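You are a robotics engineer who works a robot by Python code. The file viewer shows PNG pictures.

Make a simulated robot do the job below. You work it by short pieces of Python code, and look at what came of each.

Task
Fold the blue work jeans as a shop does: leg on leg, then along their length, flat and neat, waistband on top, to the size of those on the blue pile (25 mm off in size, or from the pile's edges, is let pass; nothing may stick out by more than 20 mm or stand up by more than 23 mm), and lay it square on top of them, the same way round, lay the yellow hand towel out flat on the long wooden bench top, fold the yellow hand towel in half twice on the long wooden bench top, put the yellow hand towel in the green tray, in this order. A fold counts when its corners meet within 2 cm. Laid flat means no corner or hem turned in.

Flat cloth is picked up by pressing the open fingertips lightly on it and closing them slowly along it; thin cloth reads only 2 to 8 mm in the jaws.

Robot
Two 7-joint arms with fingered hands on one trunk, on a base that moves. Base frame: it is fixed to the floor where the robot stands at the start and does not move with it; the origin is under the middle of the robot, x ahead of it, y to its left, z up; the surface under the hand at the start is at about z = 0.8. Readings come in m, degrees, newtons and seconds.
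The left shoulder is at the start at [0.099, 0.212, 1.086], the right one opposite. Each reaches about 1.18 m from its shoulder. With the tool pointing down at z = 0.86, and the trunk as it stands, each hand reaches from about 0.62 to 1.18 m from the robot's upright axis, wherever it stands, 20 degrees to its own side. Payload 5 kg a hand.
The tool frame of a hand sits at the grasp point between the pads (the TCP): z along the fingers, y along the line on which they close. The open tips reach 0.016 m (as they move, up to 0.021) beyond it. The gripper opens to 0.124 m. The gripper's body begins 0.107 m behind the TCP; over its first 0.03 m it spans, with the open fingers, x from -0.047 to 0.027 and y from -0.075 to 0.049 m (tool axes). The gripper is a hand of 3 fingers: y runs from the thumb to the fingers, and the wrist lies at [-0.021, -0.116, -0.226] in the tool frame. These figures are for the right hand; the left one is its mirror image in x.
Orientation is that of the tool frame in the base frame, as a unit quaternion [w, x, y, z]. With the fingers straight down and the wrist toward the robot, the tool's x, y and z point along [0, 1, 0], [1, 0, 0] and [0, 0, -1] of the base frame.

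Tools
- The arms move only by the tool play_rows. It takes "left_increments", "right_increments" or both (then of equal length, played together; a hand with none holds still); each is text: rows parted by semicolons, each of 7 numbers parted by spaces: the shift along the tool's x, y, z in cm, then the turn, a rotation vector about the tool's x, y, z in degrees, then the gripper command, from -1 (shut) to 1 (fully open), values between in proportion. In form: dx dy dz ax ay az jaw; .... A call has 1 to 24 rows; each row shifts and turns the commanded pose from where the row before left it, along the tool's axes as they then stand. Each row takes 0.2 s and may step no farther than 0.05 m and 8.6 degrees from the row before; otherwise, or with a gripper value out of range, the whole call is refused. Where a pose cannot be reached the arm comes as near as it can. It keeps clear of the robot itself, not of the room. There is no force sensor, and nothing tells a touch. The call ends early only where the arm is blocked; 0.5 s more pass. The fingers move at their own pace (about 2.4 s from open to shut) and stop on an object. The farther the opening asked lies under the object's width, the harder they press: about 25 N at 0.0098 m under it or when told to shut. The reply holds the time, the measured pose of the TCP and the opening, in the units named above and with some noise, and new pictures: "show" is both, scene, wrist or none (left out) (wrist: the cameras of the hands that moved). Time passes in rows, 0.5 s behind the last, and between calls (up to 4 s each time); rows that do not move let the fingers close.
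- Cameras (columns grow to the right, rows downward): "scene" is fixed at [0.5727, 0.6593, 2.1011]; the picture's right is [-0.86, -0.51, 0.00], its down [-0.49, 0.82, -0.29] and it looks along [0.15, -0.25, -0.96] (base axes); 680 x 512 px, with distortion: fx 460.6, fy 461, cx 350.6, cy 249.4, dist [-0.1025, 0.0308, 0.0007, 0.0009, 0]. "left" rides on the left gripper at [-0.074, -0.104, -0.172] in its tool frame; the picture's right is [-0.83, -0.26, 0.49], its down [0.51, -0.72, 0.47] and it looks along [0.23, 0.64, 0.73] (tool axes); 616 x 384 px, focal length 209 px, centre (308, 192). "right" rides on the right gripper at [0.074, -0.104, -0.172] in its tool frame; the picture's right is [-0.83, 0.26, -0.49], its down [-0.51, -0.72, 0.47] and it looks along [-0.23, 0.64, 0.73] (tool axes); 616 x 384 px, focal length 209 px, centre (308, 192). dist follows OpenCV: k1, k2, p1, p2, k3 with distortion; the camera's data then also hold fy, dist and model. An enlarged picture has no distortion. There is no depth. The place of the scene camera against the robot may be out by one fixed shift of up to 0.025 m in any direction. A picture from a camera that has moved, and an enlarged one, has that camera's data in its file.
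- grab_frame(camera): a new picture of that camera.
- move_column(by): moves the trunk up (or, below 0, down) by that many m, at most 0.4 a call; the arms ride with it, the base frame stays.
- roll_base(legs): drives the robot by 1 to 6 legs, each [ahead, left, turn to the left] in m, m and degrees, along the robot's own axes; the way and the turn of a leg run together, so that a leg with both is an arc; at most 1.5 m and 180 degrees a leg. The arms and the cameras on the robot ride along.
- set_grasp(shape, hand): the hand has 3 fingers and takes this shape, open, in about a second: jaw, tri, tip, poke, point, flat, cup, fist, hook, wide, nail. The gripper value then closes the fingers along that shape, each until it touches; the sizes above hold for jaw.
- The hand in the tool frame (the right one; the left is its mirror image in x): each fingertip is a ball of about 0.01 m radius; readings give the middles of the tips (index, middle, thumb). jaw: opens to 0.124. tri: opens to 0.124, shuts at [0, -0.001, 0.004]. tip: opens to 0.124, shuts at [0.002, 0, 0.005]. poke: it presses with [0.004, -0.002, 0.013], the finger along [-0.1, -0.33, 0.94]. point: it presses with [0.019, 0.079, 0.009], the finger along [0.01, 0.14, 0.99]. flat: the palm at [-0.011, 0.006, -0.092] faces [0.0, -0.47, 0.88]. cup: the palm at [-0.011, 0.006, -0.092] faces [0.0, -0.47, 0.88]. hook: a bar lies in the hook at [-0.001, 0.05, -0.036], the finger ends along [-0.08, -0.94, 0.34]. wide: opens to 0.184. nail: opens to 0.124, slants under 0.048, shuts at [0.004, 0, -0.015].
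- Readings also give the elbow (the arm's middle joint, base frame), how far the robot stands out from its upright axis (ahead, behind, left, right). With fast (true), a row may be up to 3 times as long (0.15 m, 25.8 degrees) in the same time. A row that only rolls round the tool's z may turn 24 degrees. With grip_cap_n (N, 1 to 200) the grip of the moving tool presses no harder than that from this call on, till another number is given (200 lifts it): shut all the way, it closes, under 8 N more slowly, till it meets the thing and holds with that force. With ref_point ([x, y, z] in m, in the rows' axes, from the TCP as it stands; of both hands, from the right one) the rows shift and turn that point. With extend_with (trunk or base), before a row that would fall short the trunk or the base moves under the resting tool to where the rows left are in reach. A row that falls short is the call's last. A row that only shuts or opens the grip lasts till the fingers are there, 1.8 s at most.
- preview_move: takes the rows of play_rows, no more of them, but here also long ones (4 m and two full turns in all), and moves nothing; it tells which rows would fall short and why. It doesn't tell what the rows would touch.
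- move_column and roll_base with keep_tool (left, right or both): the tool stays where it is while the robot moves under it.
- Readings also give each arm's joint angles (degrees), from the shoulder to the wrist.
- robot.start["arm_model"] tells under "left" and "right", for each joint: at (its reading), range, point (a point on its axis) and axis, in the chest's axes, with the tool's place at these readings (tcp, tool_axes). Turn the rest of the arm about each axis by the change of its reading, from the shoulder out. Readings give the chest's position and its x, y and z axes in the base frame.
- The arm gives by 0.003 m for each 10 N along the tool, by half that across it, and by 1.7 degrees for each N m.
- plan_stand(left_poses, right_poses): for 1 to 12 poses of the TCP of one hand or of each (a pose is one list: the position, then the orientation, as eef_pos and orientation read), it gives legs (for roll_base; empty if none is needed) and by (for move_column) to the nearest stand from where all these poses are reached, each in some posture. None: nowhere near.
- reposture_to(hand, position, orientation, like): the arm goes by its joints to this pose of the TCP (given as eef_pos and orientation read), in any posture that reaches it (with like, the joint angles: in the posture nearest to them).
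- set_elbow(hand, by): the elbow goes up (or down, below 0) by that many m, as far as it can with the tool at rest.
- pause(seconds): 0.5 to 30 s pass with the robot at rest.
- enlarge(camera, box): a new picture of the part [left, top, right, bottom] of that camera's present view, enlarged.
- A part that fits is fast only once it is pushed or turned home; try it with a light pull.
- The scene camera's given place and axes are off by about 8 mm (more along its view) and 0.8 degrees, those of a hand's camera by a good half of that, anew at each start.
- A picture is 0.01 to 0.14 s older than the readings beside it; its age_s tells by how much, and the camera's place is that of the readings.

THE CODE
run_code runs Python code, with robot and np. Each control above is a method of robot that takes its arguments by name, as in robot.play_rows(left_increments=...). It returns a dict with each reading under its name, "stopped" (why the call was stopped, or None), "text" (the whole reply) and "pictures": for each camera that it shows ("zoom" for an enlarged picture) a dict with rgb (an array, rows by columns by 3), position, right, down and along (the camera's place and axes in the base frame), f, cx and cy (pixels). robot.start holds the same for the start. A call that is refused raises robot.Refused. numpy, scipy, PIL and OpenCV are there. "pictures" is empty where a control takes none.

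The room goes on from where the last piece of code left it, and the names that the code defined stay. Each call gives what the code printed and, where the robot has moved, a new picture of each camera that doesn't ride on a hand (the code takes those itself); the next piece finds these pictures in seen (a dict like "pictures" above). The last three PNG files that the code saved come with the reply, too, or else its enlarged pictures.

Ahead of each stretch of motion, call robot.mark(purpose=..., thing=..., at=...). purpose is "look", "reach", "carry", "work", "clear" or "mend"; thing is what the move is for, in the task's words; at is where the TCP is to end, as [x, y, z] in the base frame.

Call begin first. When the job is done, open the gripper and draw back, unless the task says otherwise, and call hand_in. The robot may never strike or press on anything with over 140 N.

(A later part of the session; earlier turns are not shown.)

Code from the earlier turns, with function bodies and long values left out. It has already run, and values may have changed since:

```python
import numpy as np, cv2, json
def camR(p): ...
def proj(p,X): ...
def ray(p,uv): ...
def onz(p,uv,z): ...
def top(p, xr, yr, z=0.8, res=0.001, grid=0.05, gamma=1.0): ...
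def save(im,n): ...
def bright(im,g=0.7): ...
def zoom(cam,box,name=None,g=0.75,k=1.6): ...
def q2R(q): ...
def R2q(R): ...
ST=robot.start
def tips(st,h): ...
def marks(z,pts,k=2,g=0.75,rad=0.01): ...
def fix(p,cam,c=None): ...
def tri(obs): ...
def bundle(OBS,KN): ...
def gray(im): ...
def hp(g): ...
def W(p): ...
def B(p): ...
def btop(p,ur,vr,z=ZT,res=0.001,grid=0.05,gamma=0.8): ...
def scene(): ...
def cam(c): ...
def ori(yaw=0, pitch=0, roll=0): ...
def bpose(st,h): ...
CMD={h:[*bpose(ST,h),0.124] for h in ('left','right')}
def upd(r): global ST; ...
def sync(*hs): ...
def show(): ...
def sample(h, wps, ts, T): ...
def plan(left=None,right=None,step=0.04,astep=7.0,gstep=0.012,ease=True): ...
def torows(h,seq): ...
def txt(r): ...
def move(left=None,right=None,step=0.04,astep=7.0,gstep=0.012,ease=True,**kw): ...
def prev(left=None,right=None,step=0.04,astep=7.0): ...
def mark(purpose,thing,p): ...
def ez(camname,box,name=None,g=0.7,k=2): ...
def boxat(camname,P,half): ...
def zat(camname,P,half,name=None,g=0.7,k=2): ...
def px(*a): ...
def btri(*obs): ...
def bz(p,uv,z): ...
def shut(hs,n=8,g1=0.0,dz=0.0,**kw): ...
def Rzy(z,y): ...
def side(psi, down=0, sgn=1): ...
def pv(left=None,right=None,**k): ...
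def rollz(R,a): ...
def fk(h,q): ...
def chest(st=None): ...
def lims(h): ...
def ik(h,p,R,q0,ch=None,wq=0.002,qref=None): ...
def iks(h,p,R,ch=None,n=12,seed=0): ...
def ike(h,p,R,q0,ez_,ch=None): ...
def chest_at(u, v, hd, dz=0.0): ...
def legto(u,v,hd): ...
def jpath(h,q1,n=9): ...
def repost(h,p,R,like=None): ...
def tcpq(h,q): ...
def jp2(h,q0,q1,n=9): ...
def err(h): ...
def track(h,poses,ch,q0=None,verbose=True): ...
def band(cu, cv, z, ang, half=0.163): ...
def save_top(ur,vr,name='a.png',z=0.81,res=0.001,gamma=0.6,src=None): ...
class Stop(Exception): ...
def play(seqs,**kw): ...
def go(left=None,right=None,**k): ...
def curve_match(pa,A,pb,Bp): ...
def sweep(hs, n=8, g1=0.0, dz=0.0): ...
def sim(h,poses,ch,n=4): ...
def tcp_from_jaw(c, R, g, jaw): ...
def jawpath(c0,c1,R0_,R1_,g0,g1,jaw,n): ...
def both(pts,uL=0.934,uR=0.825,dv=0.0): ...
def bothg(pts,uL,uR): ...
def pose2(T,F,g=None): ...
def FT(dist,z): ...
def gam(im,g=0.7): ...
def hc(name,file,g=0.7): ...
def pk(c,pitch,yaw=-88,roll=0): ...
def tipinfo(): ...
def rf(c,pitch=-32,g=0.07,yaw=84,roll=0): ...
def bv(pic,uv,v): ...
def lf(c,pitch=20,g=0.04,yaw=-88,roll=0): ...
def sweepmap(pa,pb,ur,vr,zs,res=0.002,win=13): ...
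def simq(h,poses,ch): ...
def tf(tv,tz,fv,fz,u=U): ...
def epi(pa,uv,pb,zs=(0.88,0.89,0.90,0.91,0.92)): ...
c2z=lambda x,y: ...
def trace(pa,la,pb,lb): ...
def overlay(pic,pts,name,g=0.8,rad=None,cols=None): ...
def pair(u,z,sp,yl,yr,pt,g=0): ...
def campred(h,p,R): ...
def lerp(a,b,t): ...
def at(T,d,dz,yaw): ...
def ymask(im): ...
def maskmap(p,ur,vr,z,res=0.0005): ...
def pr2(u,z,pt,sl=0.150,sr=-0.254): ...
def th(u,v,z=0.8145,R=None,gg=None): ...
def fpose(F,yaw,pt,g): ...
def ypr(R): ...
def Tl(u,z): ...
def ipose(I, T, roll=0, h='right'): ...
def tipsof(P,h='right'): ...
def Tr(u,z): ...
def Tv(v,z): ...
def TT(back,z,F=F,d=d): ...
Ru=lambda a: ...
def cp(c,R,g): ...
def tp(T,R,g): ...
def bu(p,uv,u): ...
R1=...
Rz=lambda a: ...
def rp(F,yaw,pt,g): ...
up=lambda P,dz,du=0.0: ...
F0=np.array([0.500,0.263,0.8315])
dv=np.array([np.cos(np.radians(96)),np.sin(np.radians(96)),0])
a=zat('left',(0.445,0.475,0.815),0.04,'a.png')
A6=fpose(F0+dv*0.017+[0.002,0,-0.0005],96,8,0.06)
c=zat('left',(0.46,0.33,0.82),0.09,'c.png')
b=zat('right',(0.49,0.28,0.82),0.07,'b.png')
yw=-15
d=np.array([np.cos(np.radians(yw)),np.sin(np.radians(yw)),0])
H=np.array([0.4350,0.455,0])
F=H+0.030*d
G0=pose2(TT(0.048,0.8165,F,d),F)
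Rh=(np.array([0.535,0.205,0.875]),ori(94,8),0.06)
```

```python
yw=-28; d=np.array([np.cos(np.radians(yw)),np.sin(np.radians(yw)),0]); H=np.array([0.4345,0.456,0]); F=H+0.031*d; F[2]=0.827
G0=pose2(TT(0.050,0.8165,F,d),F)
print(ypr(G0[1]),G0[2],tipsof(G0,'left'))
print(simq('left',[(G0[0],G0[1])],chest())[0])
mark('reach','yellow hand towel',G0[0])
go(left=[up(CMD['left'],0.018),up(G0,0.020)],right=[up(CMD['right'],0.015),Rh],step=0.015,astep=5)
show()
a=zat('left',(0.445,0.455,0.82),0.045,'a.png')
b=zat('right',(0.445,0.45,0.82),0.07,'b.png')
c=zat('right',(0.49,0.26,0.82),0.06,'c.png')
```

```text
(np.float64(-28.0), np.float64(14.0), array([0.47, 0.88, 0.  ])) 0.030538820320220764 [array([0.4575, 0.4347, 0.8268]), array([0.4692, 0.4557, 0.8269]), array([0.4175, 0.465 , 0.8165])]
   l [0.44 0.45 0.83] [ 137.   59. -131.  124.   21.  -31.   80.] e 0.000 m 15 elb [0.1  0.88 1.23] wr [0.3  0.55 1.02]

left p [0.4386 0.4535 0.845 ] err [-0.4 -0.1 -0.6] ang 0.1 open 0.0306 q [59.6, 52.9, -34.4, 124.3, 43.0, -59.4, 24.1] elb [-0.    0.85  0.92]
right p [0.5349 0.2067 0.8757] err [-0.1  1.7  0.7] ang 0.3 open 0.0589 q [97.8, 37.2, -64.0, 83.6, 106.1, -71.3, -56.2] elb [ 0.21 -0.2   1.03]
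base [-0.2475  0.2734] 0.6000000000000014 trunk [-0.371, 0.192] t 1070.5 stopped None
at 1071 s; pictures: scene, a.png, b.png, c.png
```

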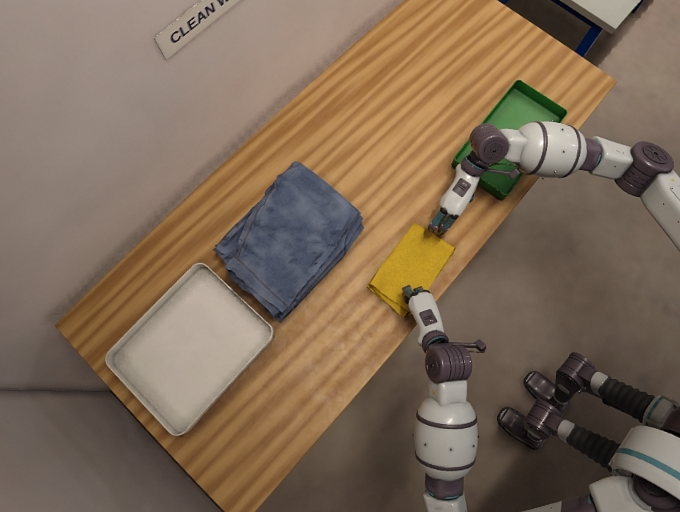

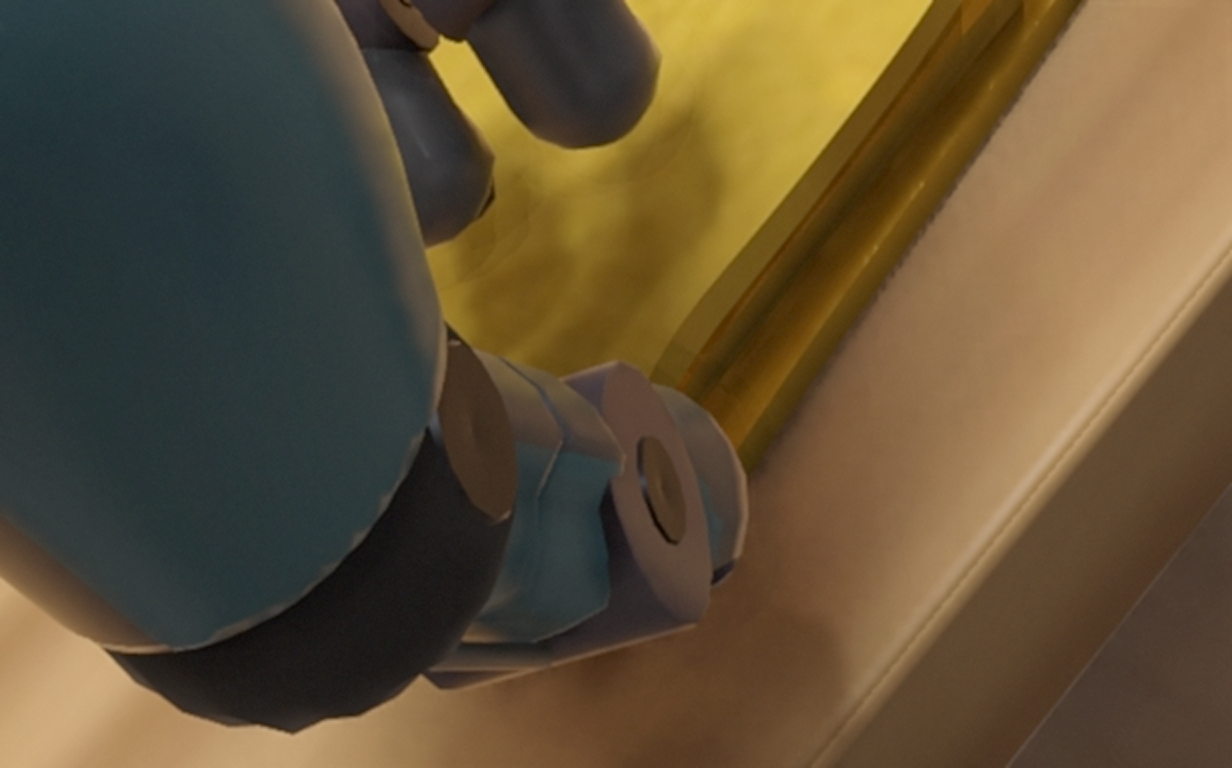

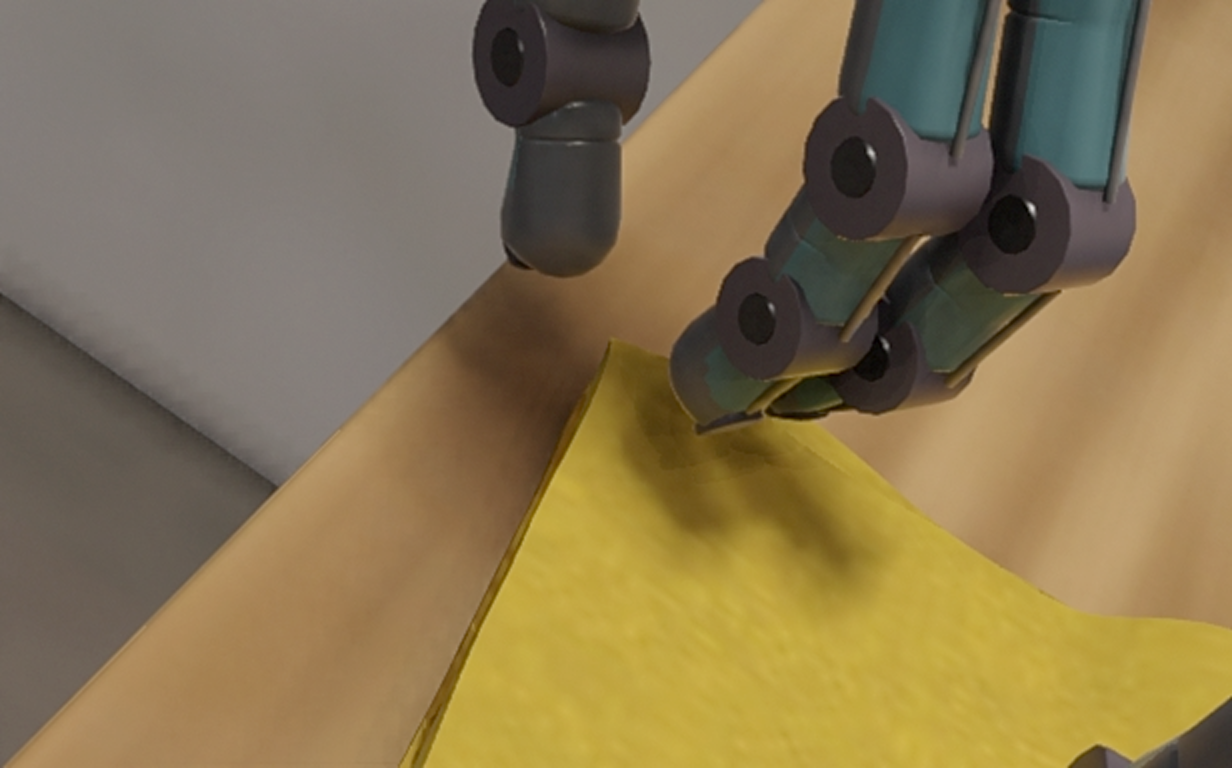

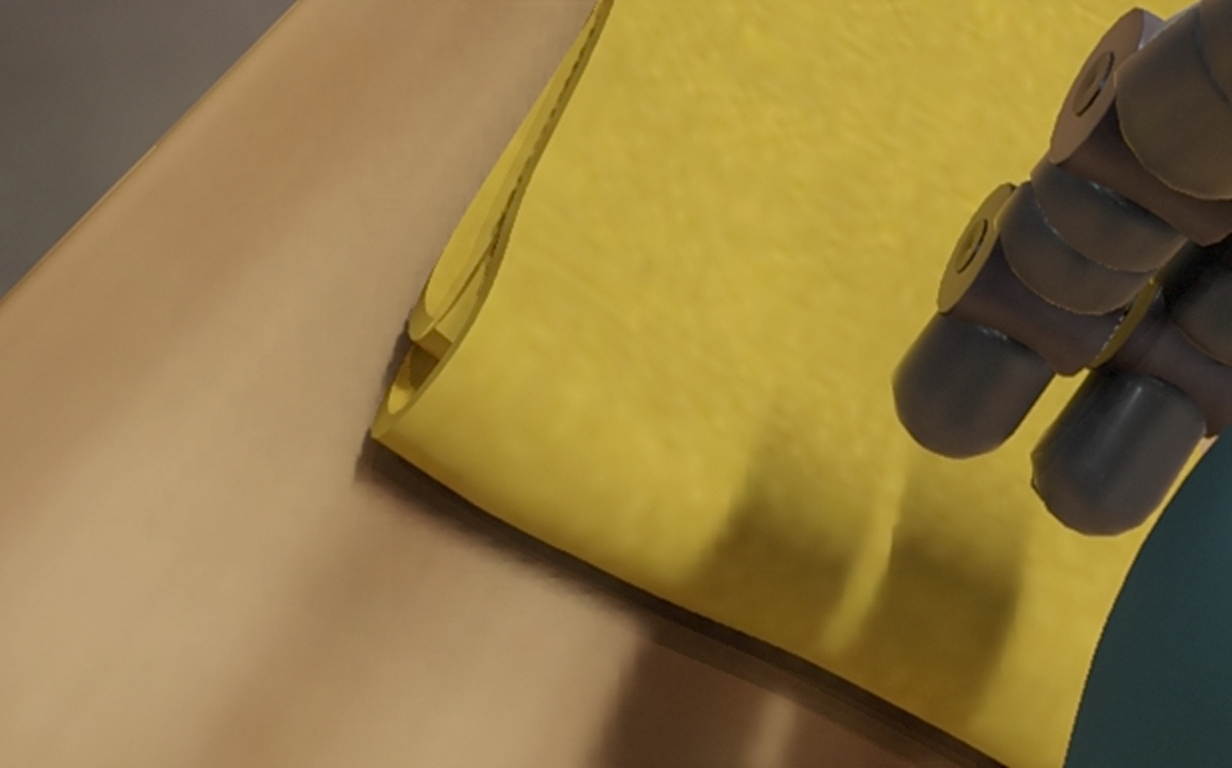

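```python
s=zat('scene',(0.45,0.47,0.815),0.05,'c.png')
for z in (0.818,0.822,0.826): print(z,bz(b,(611,340),z).round(4),bz(a,(690,312),z).round(4),bz(a,(830,150),z).round(4))
print('L1 hem',bz(a,(800,400),0.801).round(4),bz(a,(960,180),0.801).round(4))
print([B(t).round(4) for t in tips(ST,'left')])
print(btri((a,(580,70)),(b,(716,374))))
```

```text
0.818 [0.4375 0.4671 0.818 ] [0.4471 0.4423 0.818 ] [0.4472 0.4163 0.818 ]
0.822 [0.438  0.4599 0.822 ] [0.443  0.4427 0.822 ] [0.4431 0.4172 0.822 ]
0.826 [0.4385 0.4527 0.826 ] [0.439 0.443 0.826] [0.439  0.4182 0.826 ]
L1 hem [0.4403 0.4409 0.801 ] [0.4435 0.4066 0.801 ]
[array([0.4569, 0.4338, 0.846 ]), array([0.4681, 0.4563, 0.8463]), array([0.4166, 0.4647, 0.8359])]
(array([0.4582, 0.4303, 0.8456]), [array([4., 1.]), array([ 3., -1.])])
at 1071 s; pictures: c.png
```

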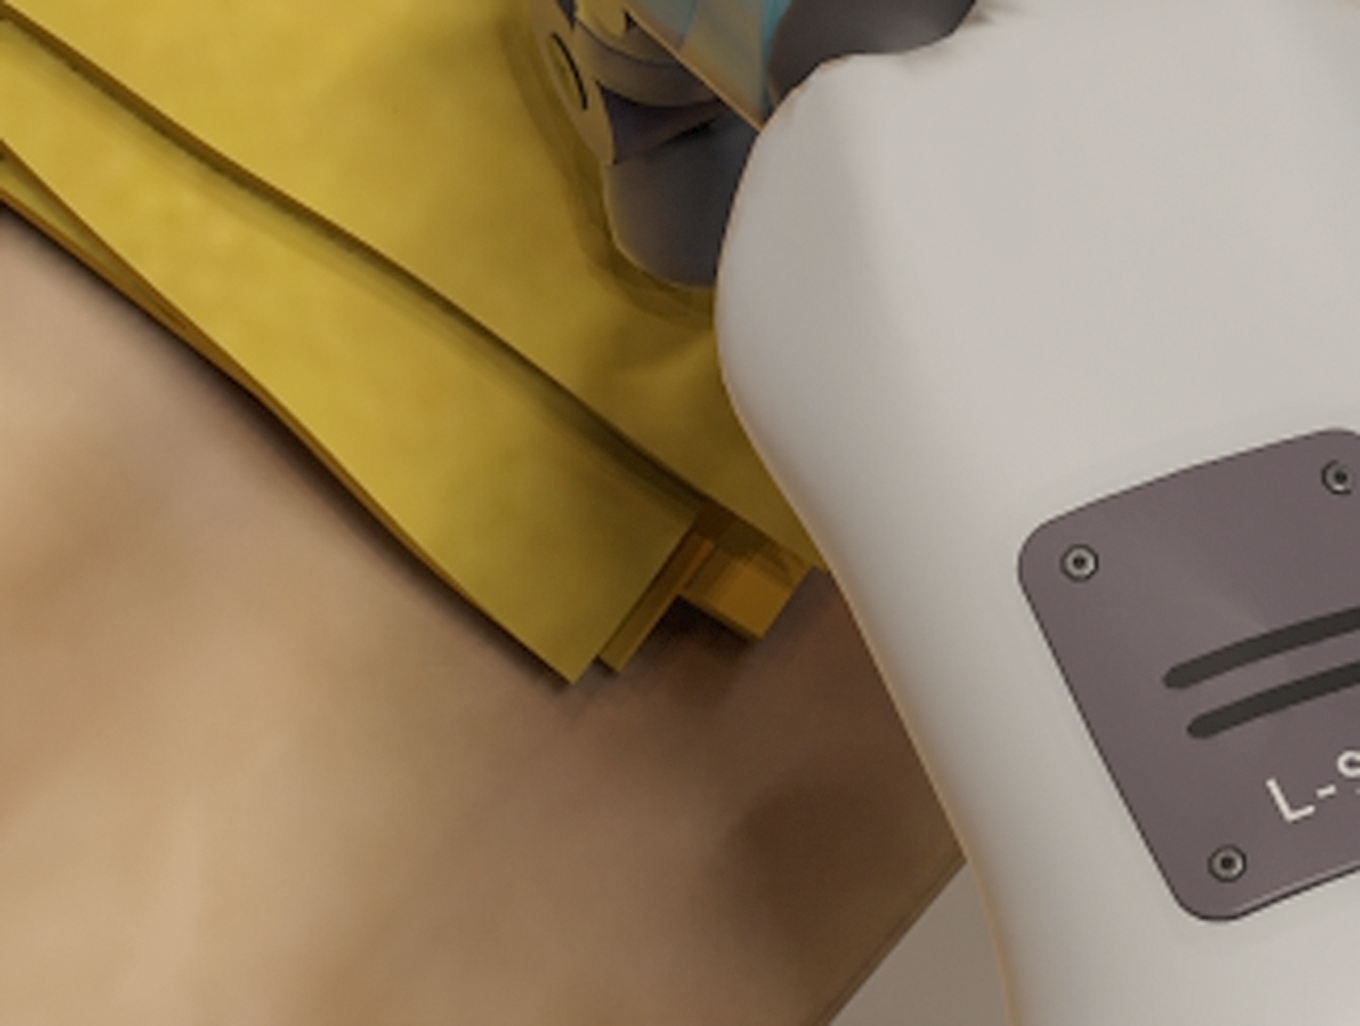

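```python
print('L1',bz(s,(760,636),0.8045).round(4),'L2',bz(s,(616,670),0.809).round(4),'L3',bz(s,(570,683),0.8135).round(4),'L4 edge',bz(s,(820,565),0.819).round(4),bz(s,(400,270),0.819).round(4))
```

```text
L1 [0.4373 0.4724 0.8045] L2 [0.4458 0.4854 0.809 ] L3 [0.4483 0.4903 0.8135] L4 edge [0.4374 0.466  0.819 ] [0.4871 0.4711 0.819 ]
at 1071 s; pictures: none, as the robot has not moved
```

```python
H=np.array([0.438,0.453,0]); F=H+0.031*d; F[2]=0.828
G0=pose2(TT(0.050,0.8165,F,d),F); G1=pose2(TT(0.039,0.8175,F,d),F); G2=pose2(TT(0.032,0.8235,F,d),F)
mark('reach','yellow hand towel',G2[0])
go(left=[up(G0,0.008),G0],step=0.005)
a=zat('left',(0.445,0.455,0.82),0.04,'a.png')
go(left=[G1,G2],step=0.003,gstep=0.004,astep=2.5)
print([B(t).round(4) for t in tips(ST,'left')],ST['left_opening'] if 'left_opening' in ST else '')
b=zat('right',(0.445,0.45,0.82),0.045,'b.png')
c=zat('left',(0.445,0.455,0.82),0.04,'c.png')
```

```text
[array([0.4579, 0.4339, 0.8278]), array([0.4694, 0.4544, 0.8274]), array([0.4427, 0.4488, 0.8273])] 0.014
at 1074 s; pictures: scene, a.png, b.png, c.png
```

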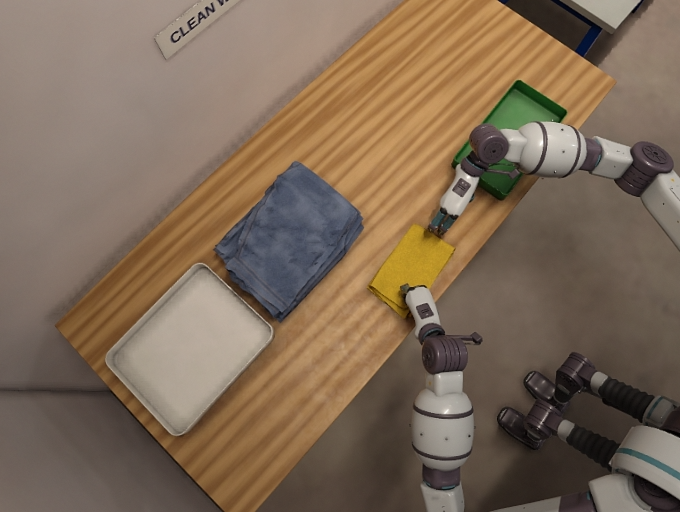

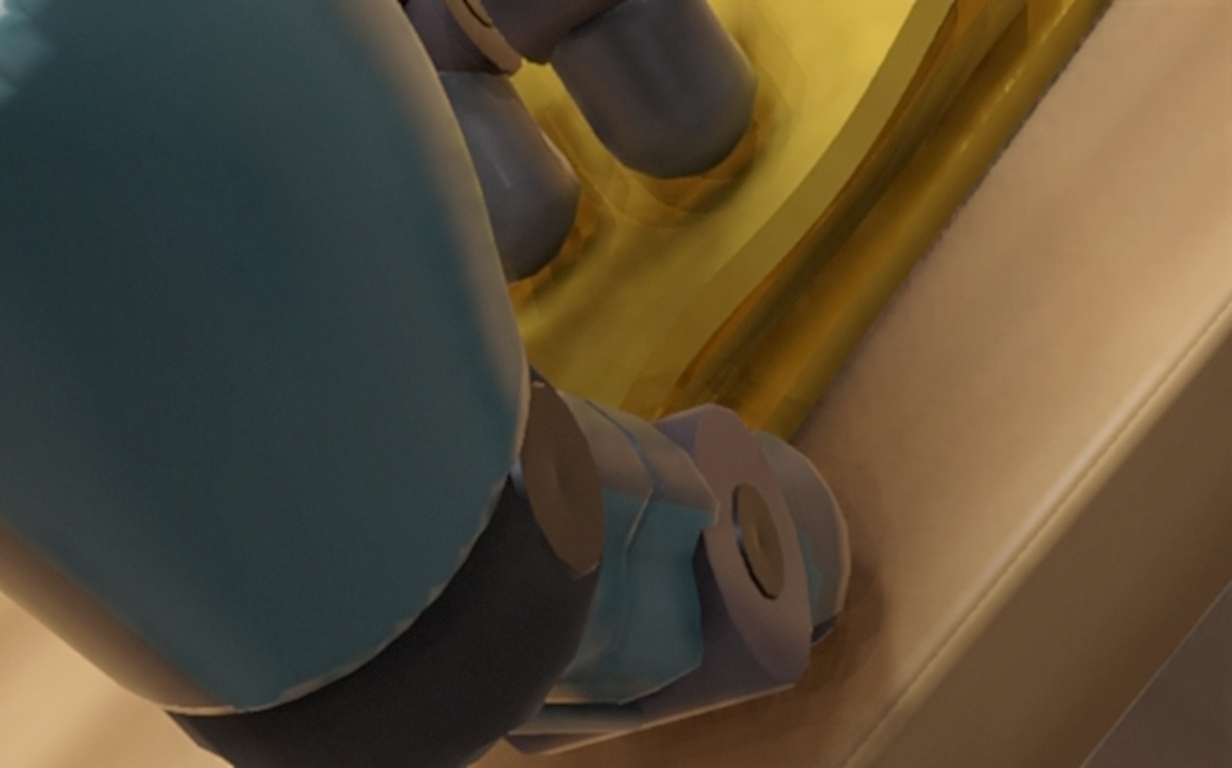

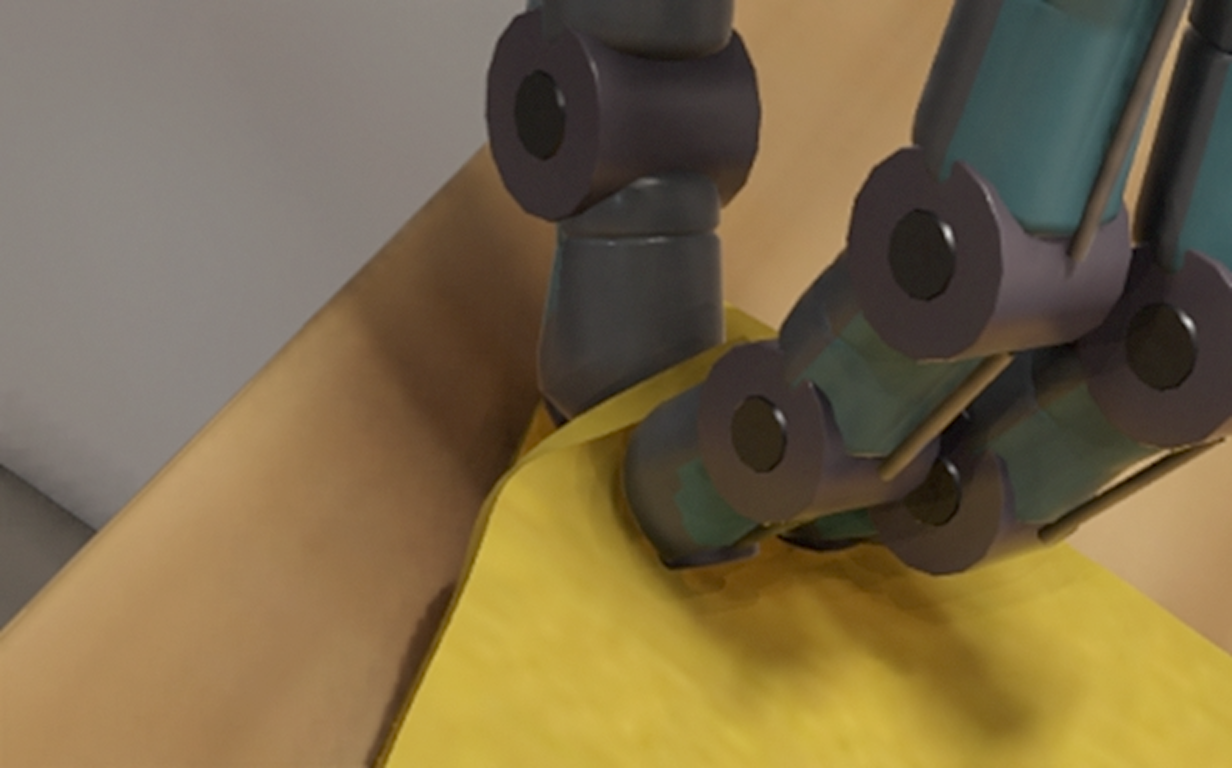

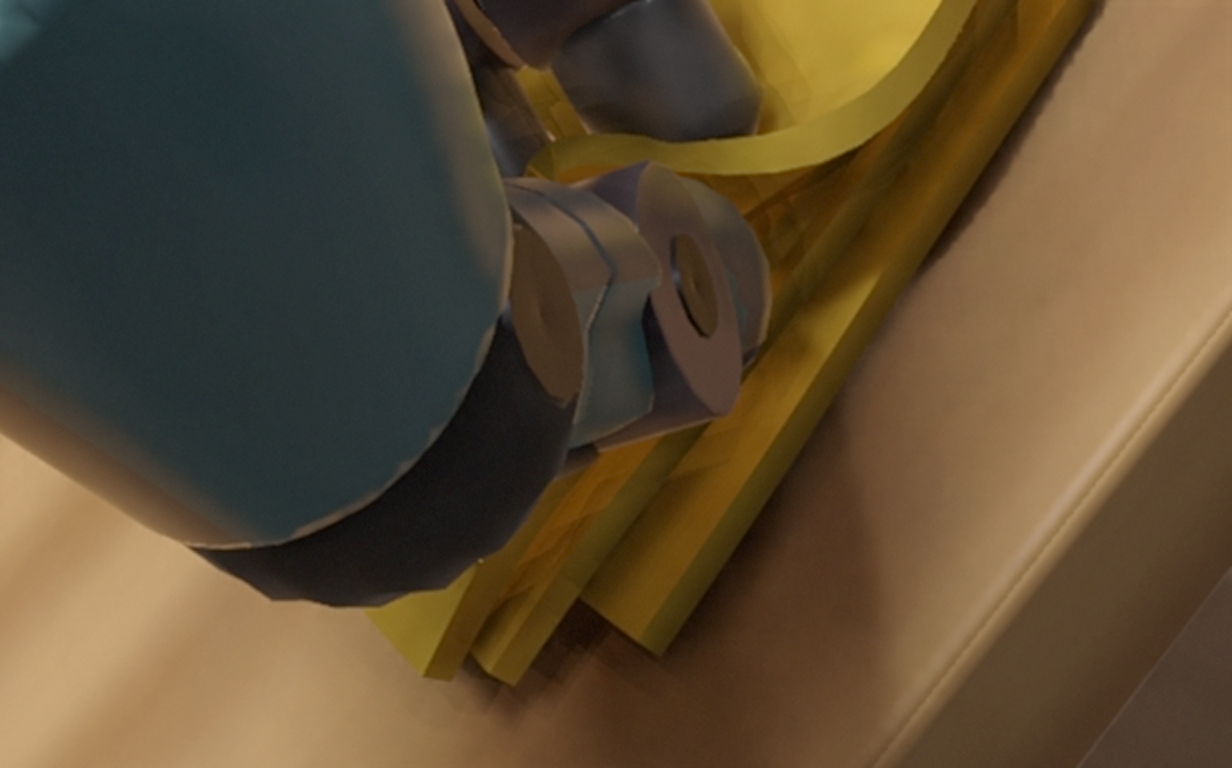

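```python
sweep({'left':0},n=3,g1=0,dz=0.006)
p,R,g=CMD['left']
play({'left':[(p,R,0.0)]*2})
print(ST['left_opening'],[B(t).round(4) for t in tips(ST,'left')])
Pp=(p+np.array([0.005,0.020,0.001]),R,0.0)
mark('work','yellow hand towel',Pp[0])
go(left=[Pp],step=0.004)
print(ST['left_opening'],[B(t).round(4) for t in tips(ST,'left')])
a=zat('left',(0.45,0.46,0.82),0.05,'a.png')
b=zat('right',(0.49,0.26,0.82),0.06,'b.png')
s=zat('scene',(0.51,0.42,0.815),0.11,'c.png')
```

```text
0.0072 [array([0.4576, 0.4319, 0.8336]), array([0.4668, 0.4534, 0.8354]), array([0.4429, 0.4464, 0.833 ])]
0.0073 [array([0.4612, 0.4532, 0.8353]), array([0.4702, 0.4762, 0.8362]), array([0.4471, 0.4678, 0.8345])]
at 1077 s; pictures: scene, a.png, b.png, c.png
```

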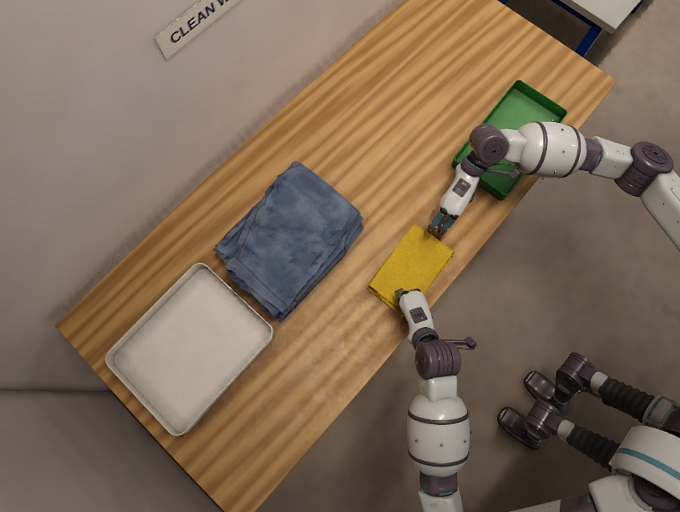

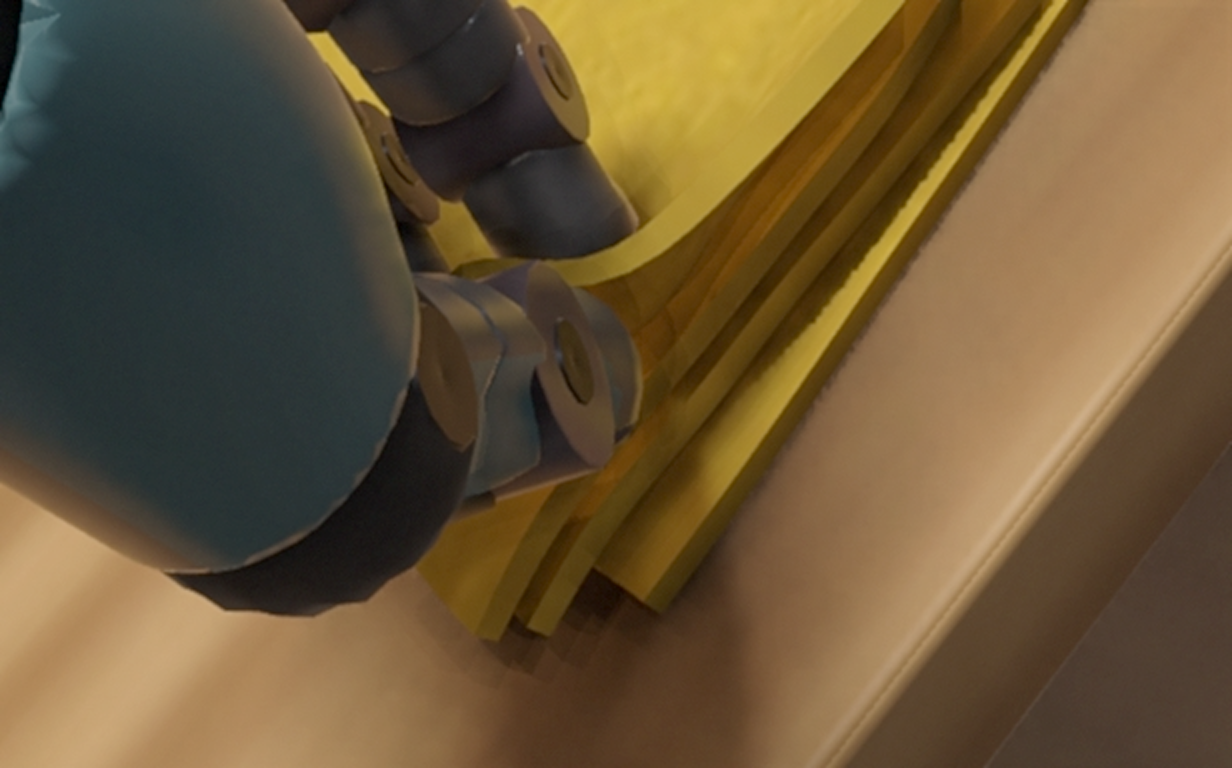

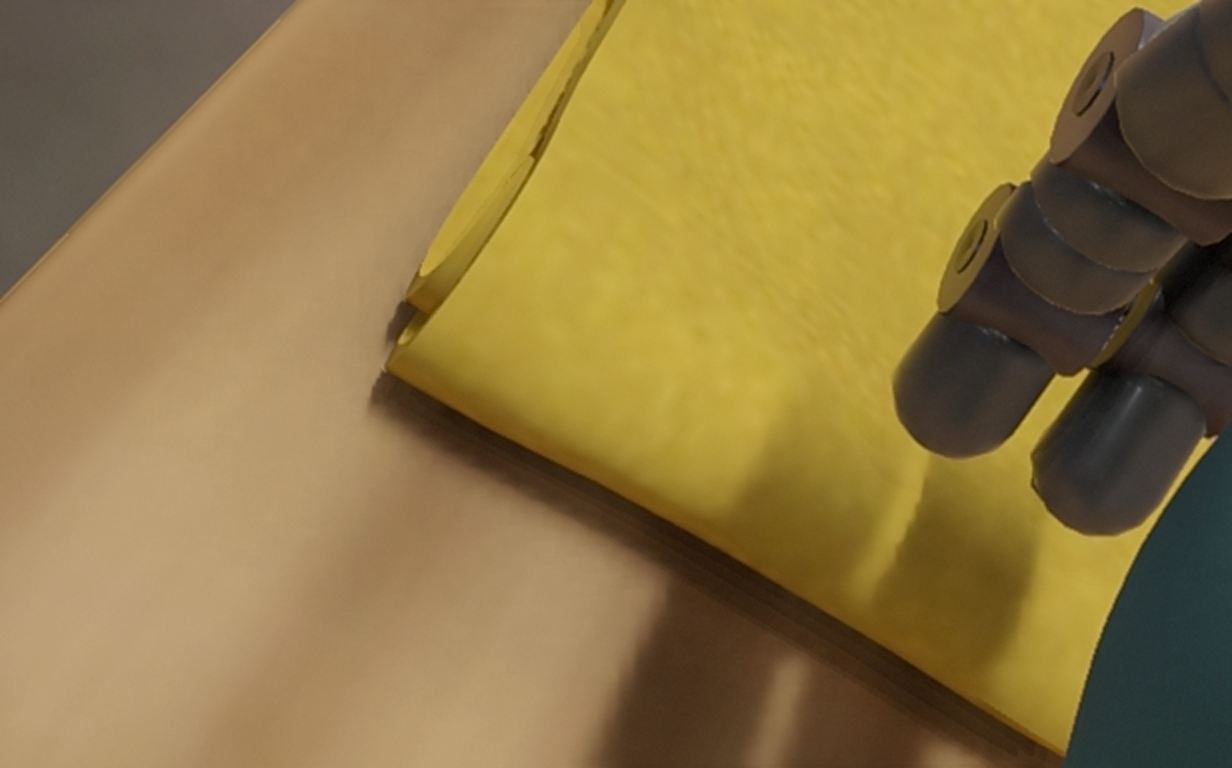

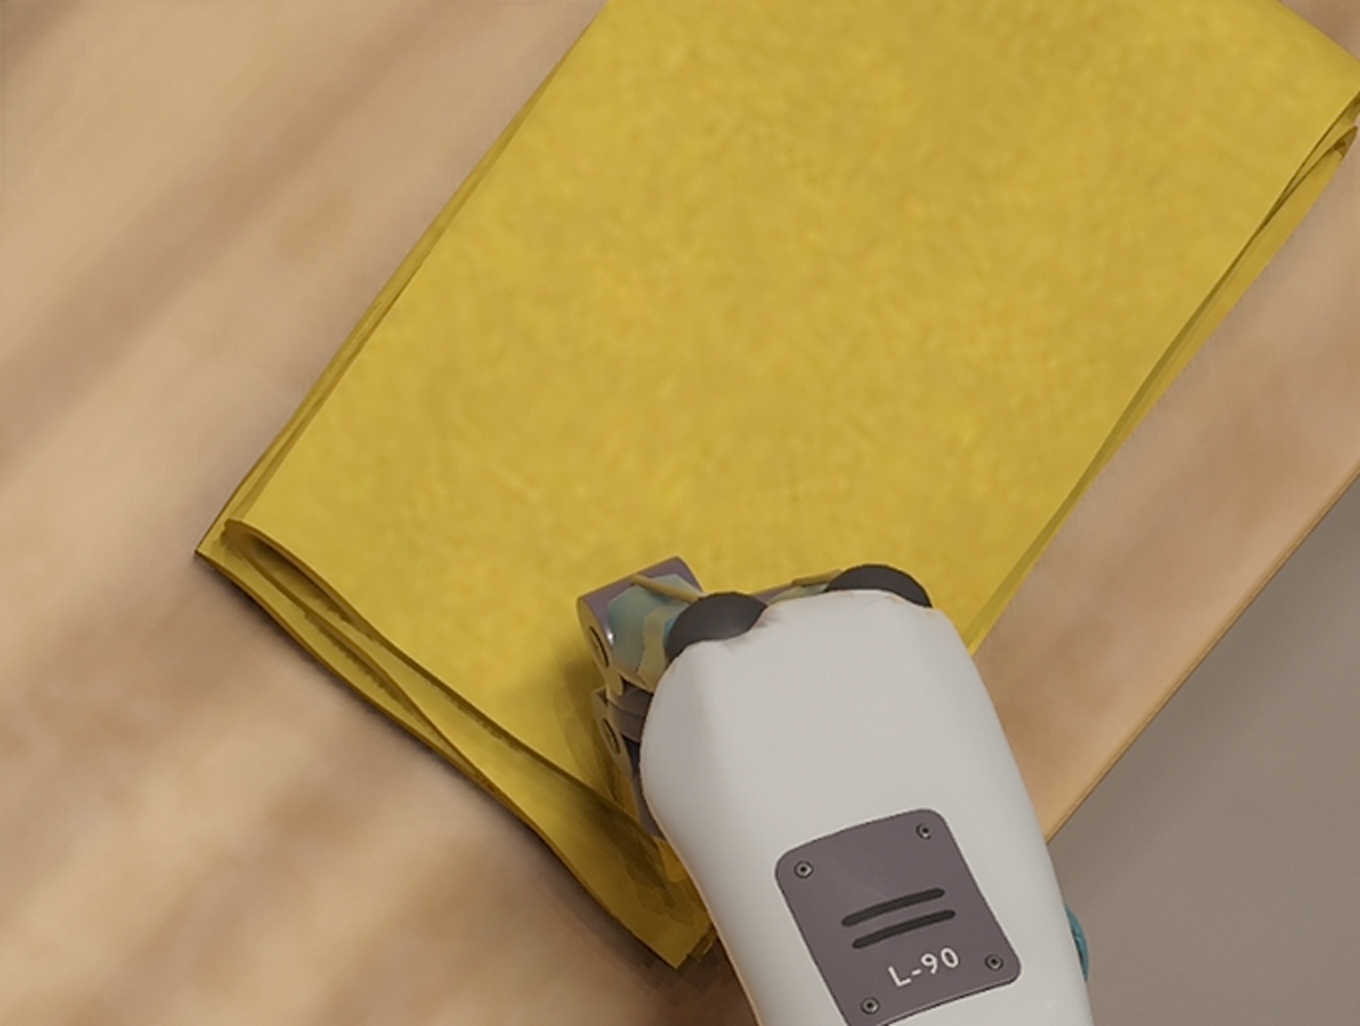

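```python
print('L3',bz(s,(676,968),0.8135).round(4),'L4 edge',bz(s,(650,828),0.821).round(4),bz(s,(500,720),0.821).round(4))
print('L3 edge',bz(s,(600,910),0.8135).round(4),bz(s,(540,840),0.8135).round(4))
for n,uv,z in [('L1',(662,612),0.801),('L2',(549,637),0.8055),('L3',(500,641),0.810)]:
    print(n,bz(a,uv,z).round(4))
print('outer',bz(b,(386,368),0.8135).round(4),'inner',bz(b,(405,299),0.8135).round(4))
print('far',bz(s,(221,525),0.833).round(4),bz(s,(195,551),0.8066).round(4))
```

```text
L3 [0.4499 0.4945 0.8135] L4 edge [0.4728 0.4769 0.821 ] [0.5111 0.4805 0.821 ]
L3 edge [0.4697 0.4957 0.8135] [0.4887 0.4929 0.8135]
L1 [0.4374 0.4776 0.801 ]
L2 [0.4454 0.4897 0.8055]
L3 [0.4475 0.494  0.81  ]
outer [0.4589 0.2452 0.8135] inner [0.4552 0.2581 0.8135]
far [0.5813 0.4904 0.833 ] [0.5848 0.4933 0.8066]
at 1077 s; pictures: none, as the robot has not moved
```

```python
Fn=F+np.array([0.005,0.024,0]); Fn[2]=0.831
R0=(Pp[0]+np.array([0,0.004,-0.003]),Pp[1],0.0)
R1=pose2(TT(0.052,0.827,Fn,d),Fn)
go(left=[R0],step=0.003)
mark('clear','yellow hand towel',up(R1,0.02)[0])
go(left=[R1],step=0.004,gstep=0.006,astep=2.5)
# lift and turn toward the open end
yw2=-84; d2=np.array([np.cos(np.radians(yw2)),np.sin(np.radians(yw2)),0])
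Hv=pose2((0.452,0.512,0.845),np.array([0.452,0.512,0.860])+d2*0.046)
print(ypr(Hv[1]))
go(left=[up(R1,0.02)],step=0.01)
a=zat('left',(0.45,0.47,0.82),0.05,'a.png')
b=zat('right',(0.445,0.46,0.82),0.05,'b.png')
s=zat('scene',(0.48,0.47,0.815),0.06,'c.png')
```

```text
Traceback (most recent call last):
  File "code454", line 3, in <module>
    R1=pose2(TT(0.052,0.827,Fn,d),Fn)
  File "code150", line 4, in pose2
    yaw=np.degrees(np.arctan2(d[1],d[0])); pitch=np.degrees(np.arctan2(d[2],np.hypot(d[0],d[1]))); R=ori(yaw,pitch)
                                                                                                     ~~~^^^^^^^^^^^
  File "code9", line 7, in ori
    return Rot.from_euler('z',yaw,degrees=True).as_matrix()@R0@Rot.from_euler('x',-pitch,degrees=True).as_matrix()@Rot.from_euler('y',roll,degrees=True).as_matrix()
           ~~~~~~~~~~~~~~~~~~~~~~~~~~~~~~~~~~~~~~~~~~~~~~~~^~~
ValueError: setting an array element with a sequence. The requested array has an inhomogeneous shape after 1 dimensions. The detected shape was (3,) + inhomogeneous part.
at 1077 s; pictures: none, as the robot has not moved
```

```python
R0=np.array([[0,1,0],[1,0,0],[0,0,-1]],float)
assert np.allclose(ori(94,8),Rh[1])
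Fn=F+np.array([0.005,0.024,0]); Fn[2]=0.831
S0=(Pp[0]+np.array([0,0.004,-0.003]),Pp[1],0.0)
S1=pose2(TT(0.052,0.827,Fn,d),Fn)
go(left=[S0],step=0.003)
mark('clear','yellow hand towel',up(S1,0.02)[0])
go(left=[S1,up(S1,0.02)],step=0.005,gstep=0.006,astep=2.5)
a=zat('left',(0.45,0.47,0.82),0.05,'a.png')
b=zat('right',(0.445,0.46,0.82),0.05,'b.png')
s=zat('scene',(0.48,0.47,0.815),0.06,'c.png')
```

```text
at 1081 s; pictures: scene, a.png, b.png, c.png
```

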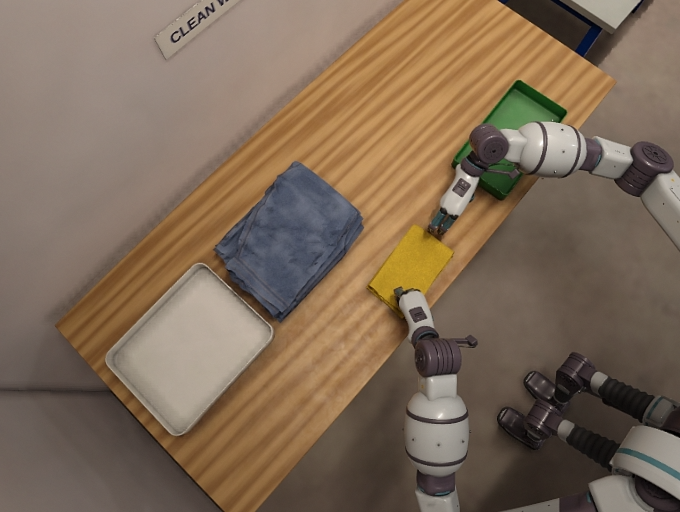

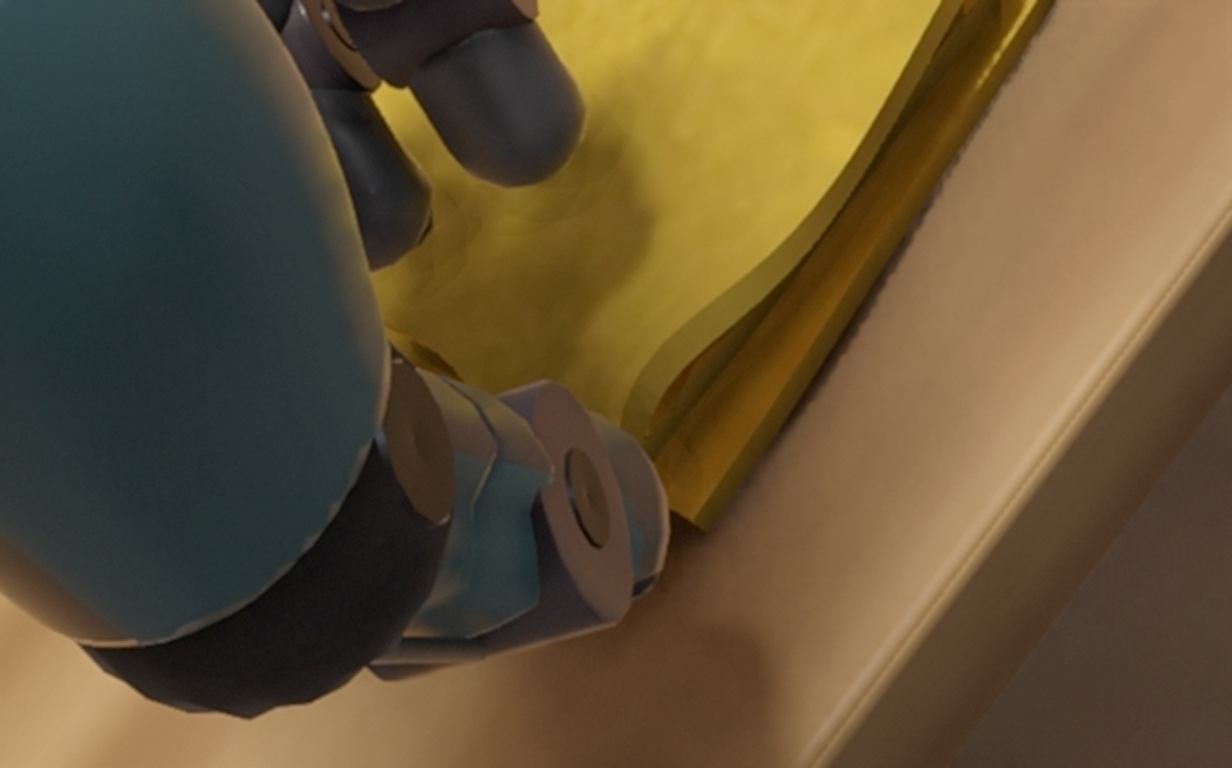

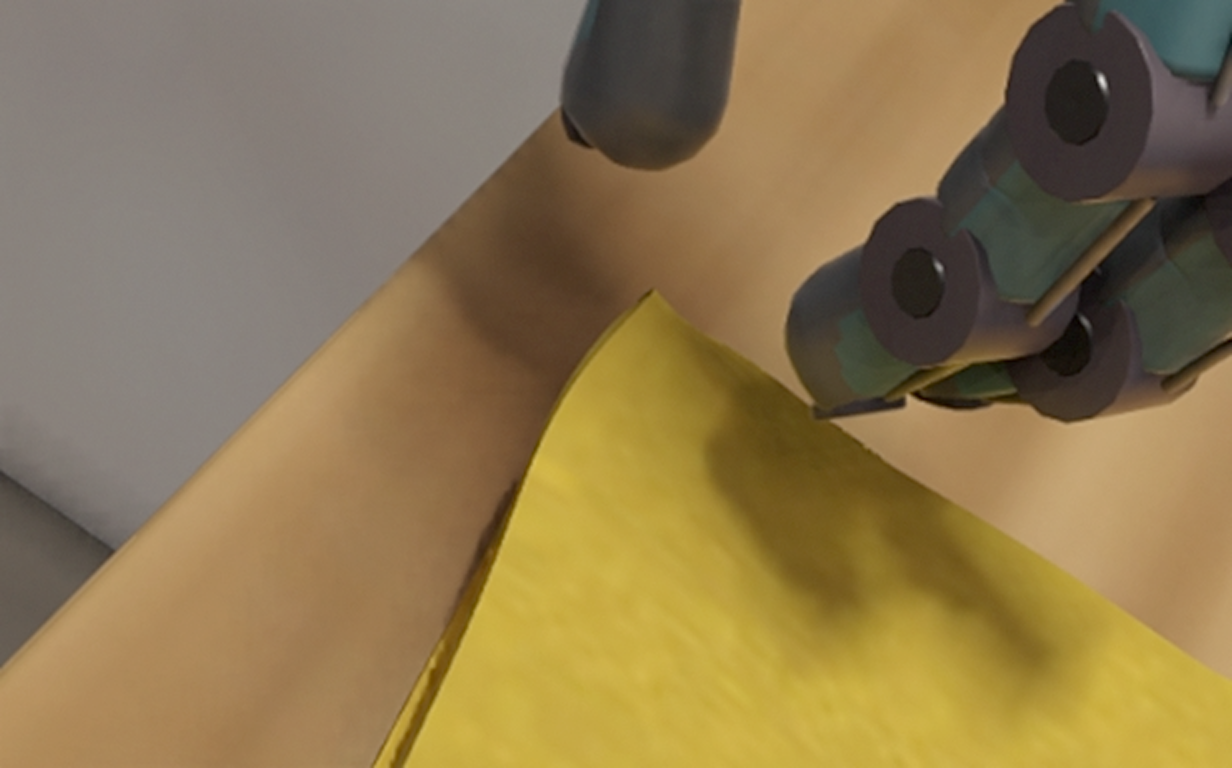

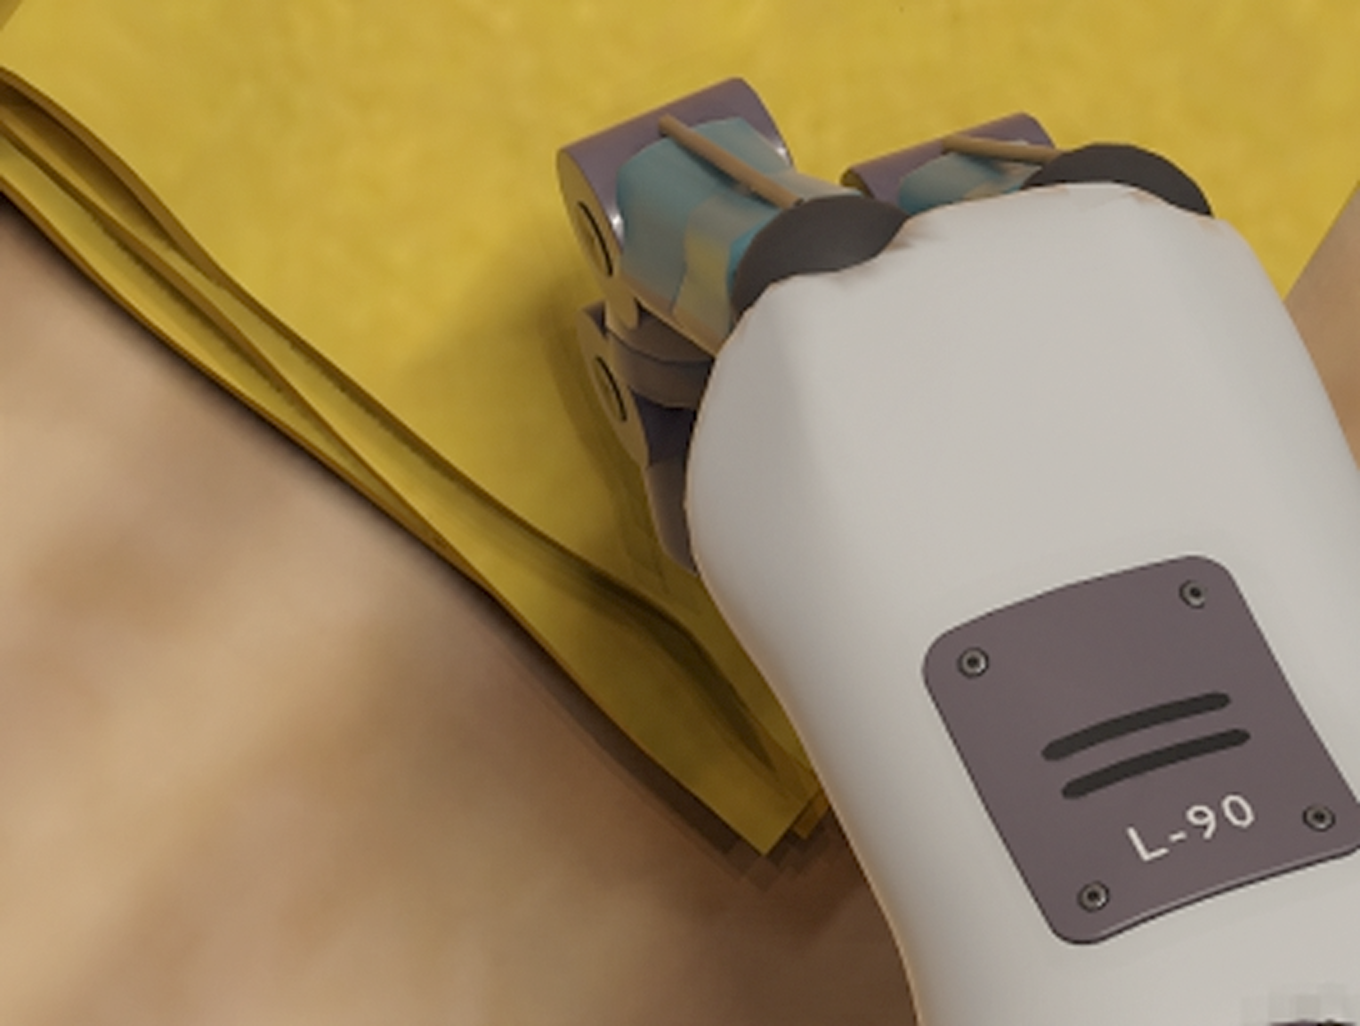

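```python
yw2=-84; d2=np.array([np.cos(np.radians(yw2)),np.sin(np.radians(yw2)),0])
def butt(Tv,z,span=0.046,pitch=None,dzf=0.028,u=0.458):
    T=np.array([u,Tv,z]); Fq=T+d2*span; Fq[2]=z+dzf; return pose2(T,Fq)
Hv=butt(0.520,0.835,0.05,dzf=0.022)
print(ypr(Hv[1]),Hv[2],tipsof(Hv,'left'))
mark('reach','yellow hand towel',Hv[0])
go(left=[Hv],step=0.015,astep=5)
show()
a=zat('left',(0.452,0.485,0.82),0.04,'a.png')
b=zat('right',(0.445,0.47,0.82),0.05,'b.png')
c=zat('left',(0.46,0.35,0.82),0.1,'c.png')
```

```text
(np.float64(-84.0), np.float64(25.6), array([0.99, 0.1 , 0.  ])) 0.034461698495448195 [array([0.4552, 0.4699, 0.8567]), array([0.4791, 0.472 , 0.8569]), array([0.458 , 0.5204, 0.8349])]
left p [0.4612 0.4972 0.8496] err [ 0.8  0.4 -0. ] ang 0.3 open 0.0337 q [66.6, 48.5, -29.8, 92.9, 112.8, -72.6, -65.3] elb [0.05 0.83 0.93]
right p [0.5348 0.207  0.8758] err [-0.2  2.   0.8] ang 0.5 open 0.0589 q [97.9, 37.2, -64.0, 83.6, 106.0, -71.3, -56.1] elb [ 0.21 -0.2   1.03]
base [-0.2475  0.2734] 0.6000000000000014 trunk [-0.371, 0.192] t 1083.9 stopped None
at 1084 s; pictures: scene, a.png, b.png, c.png
```

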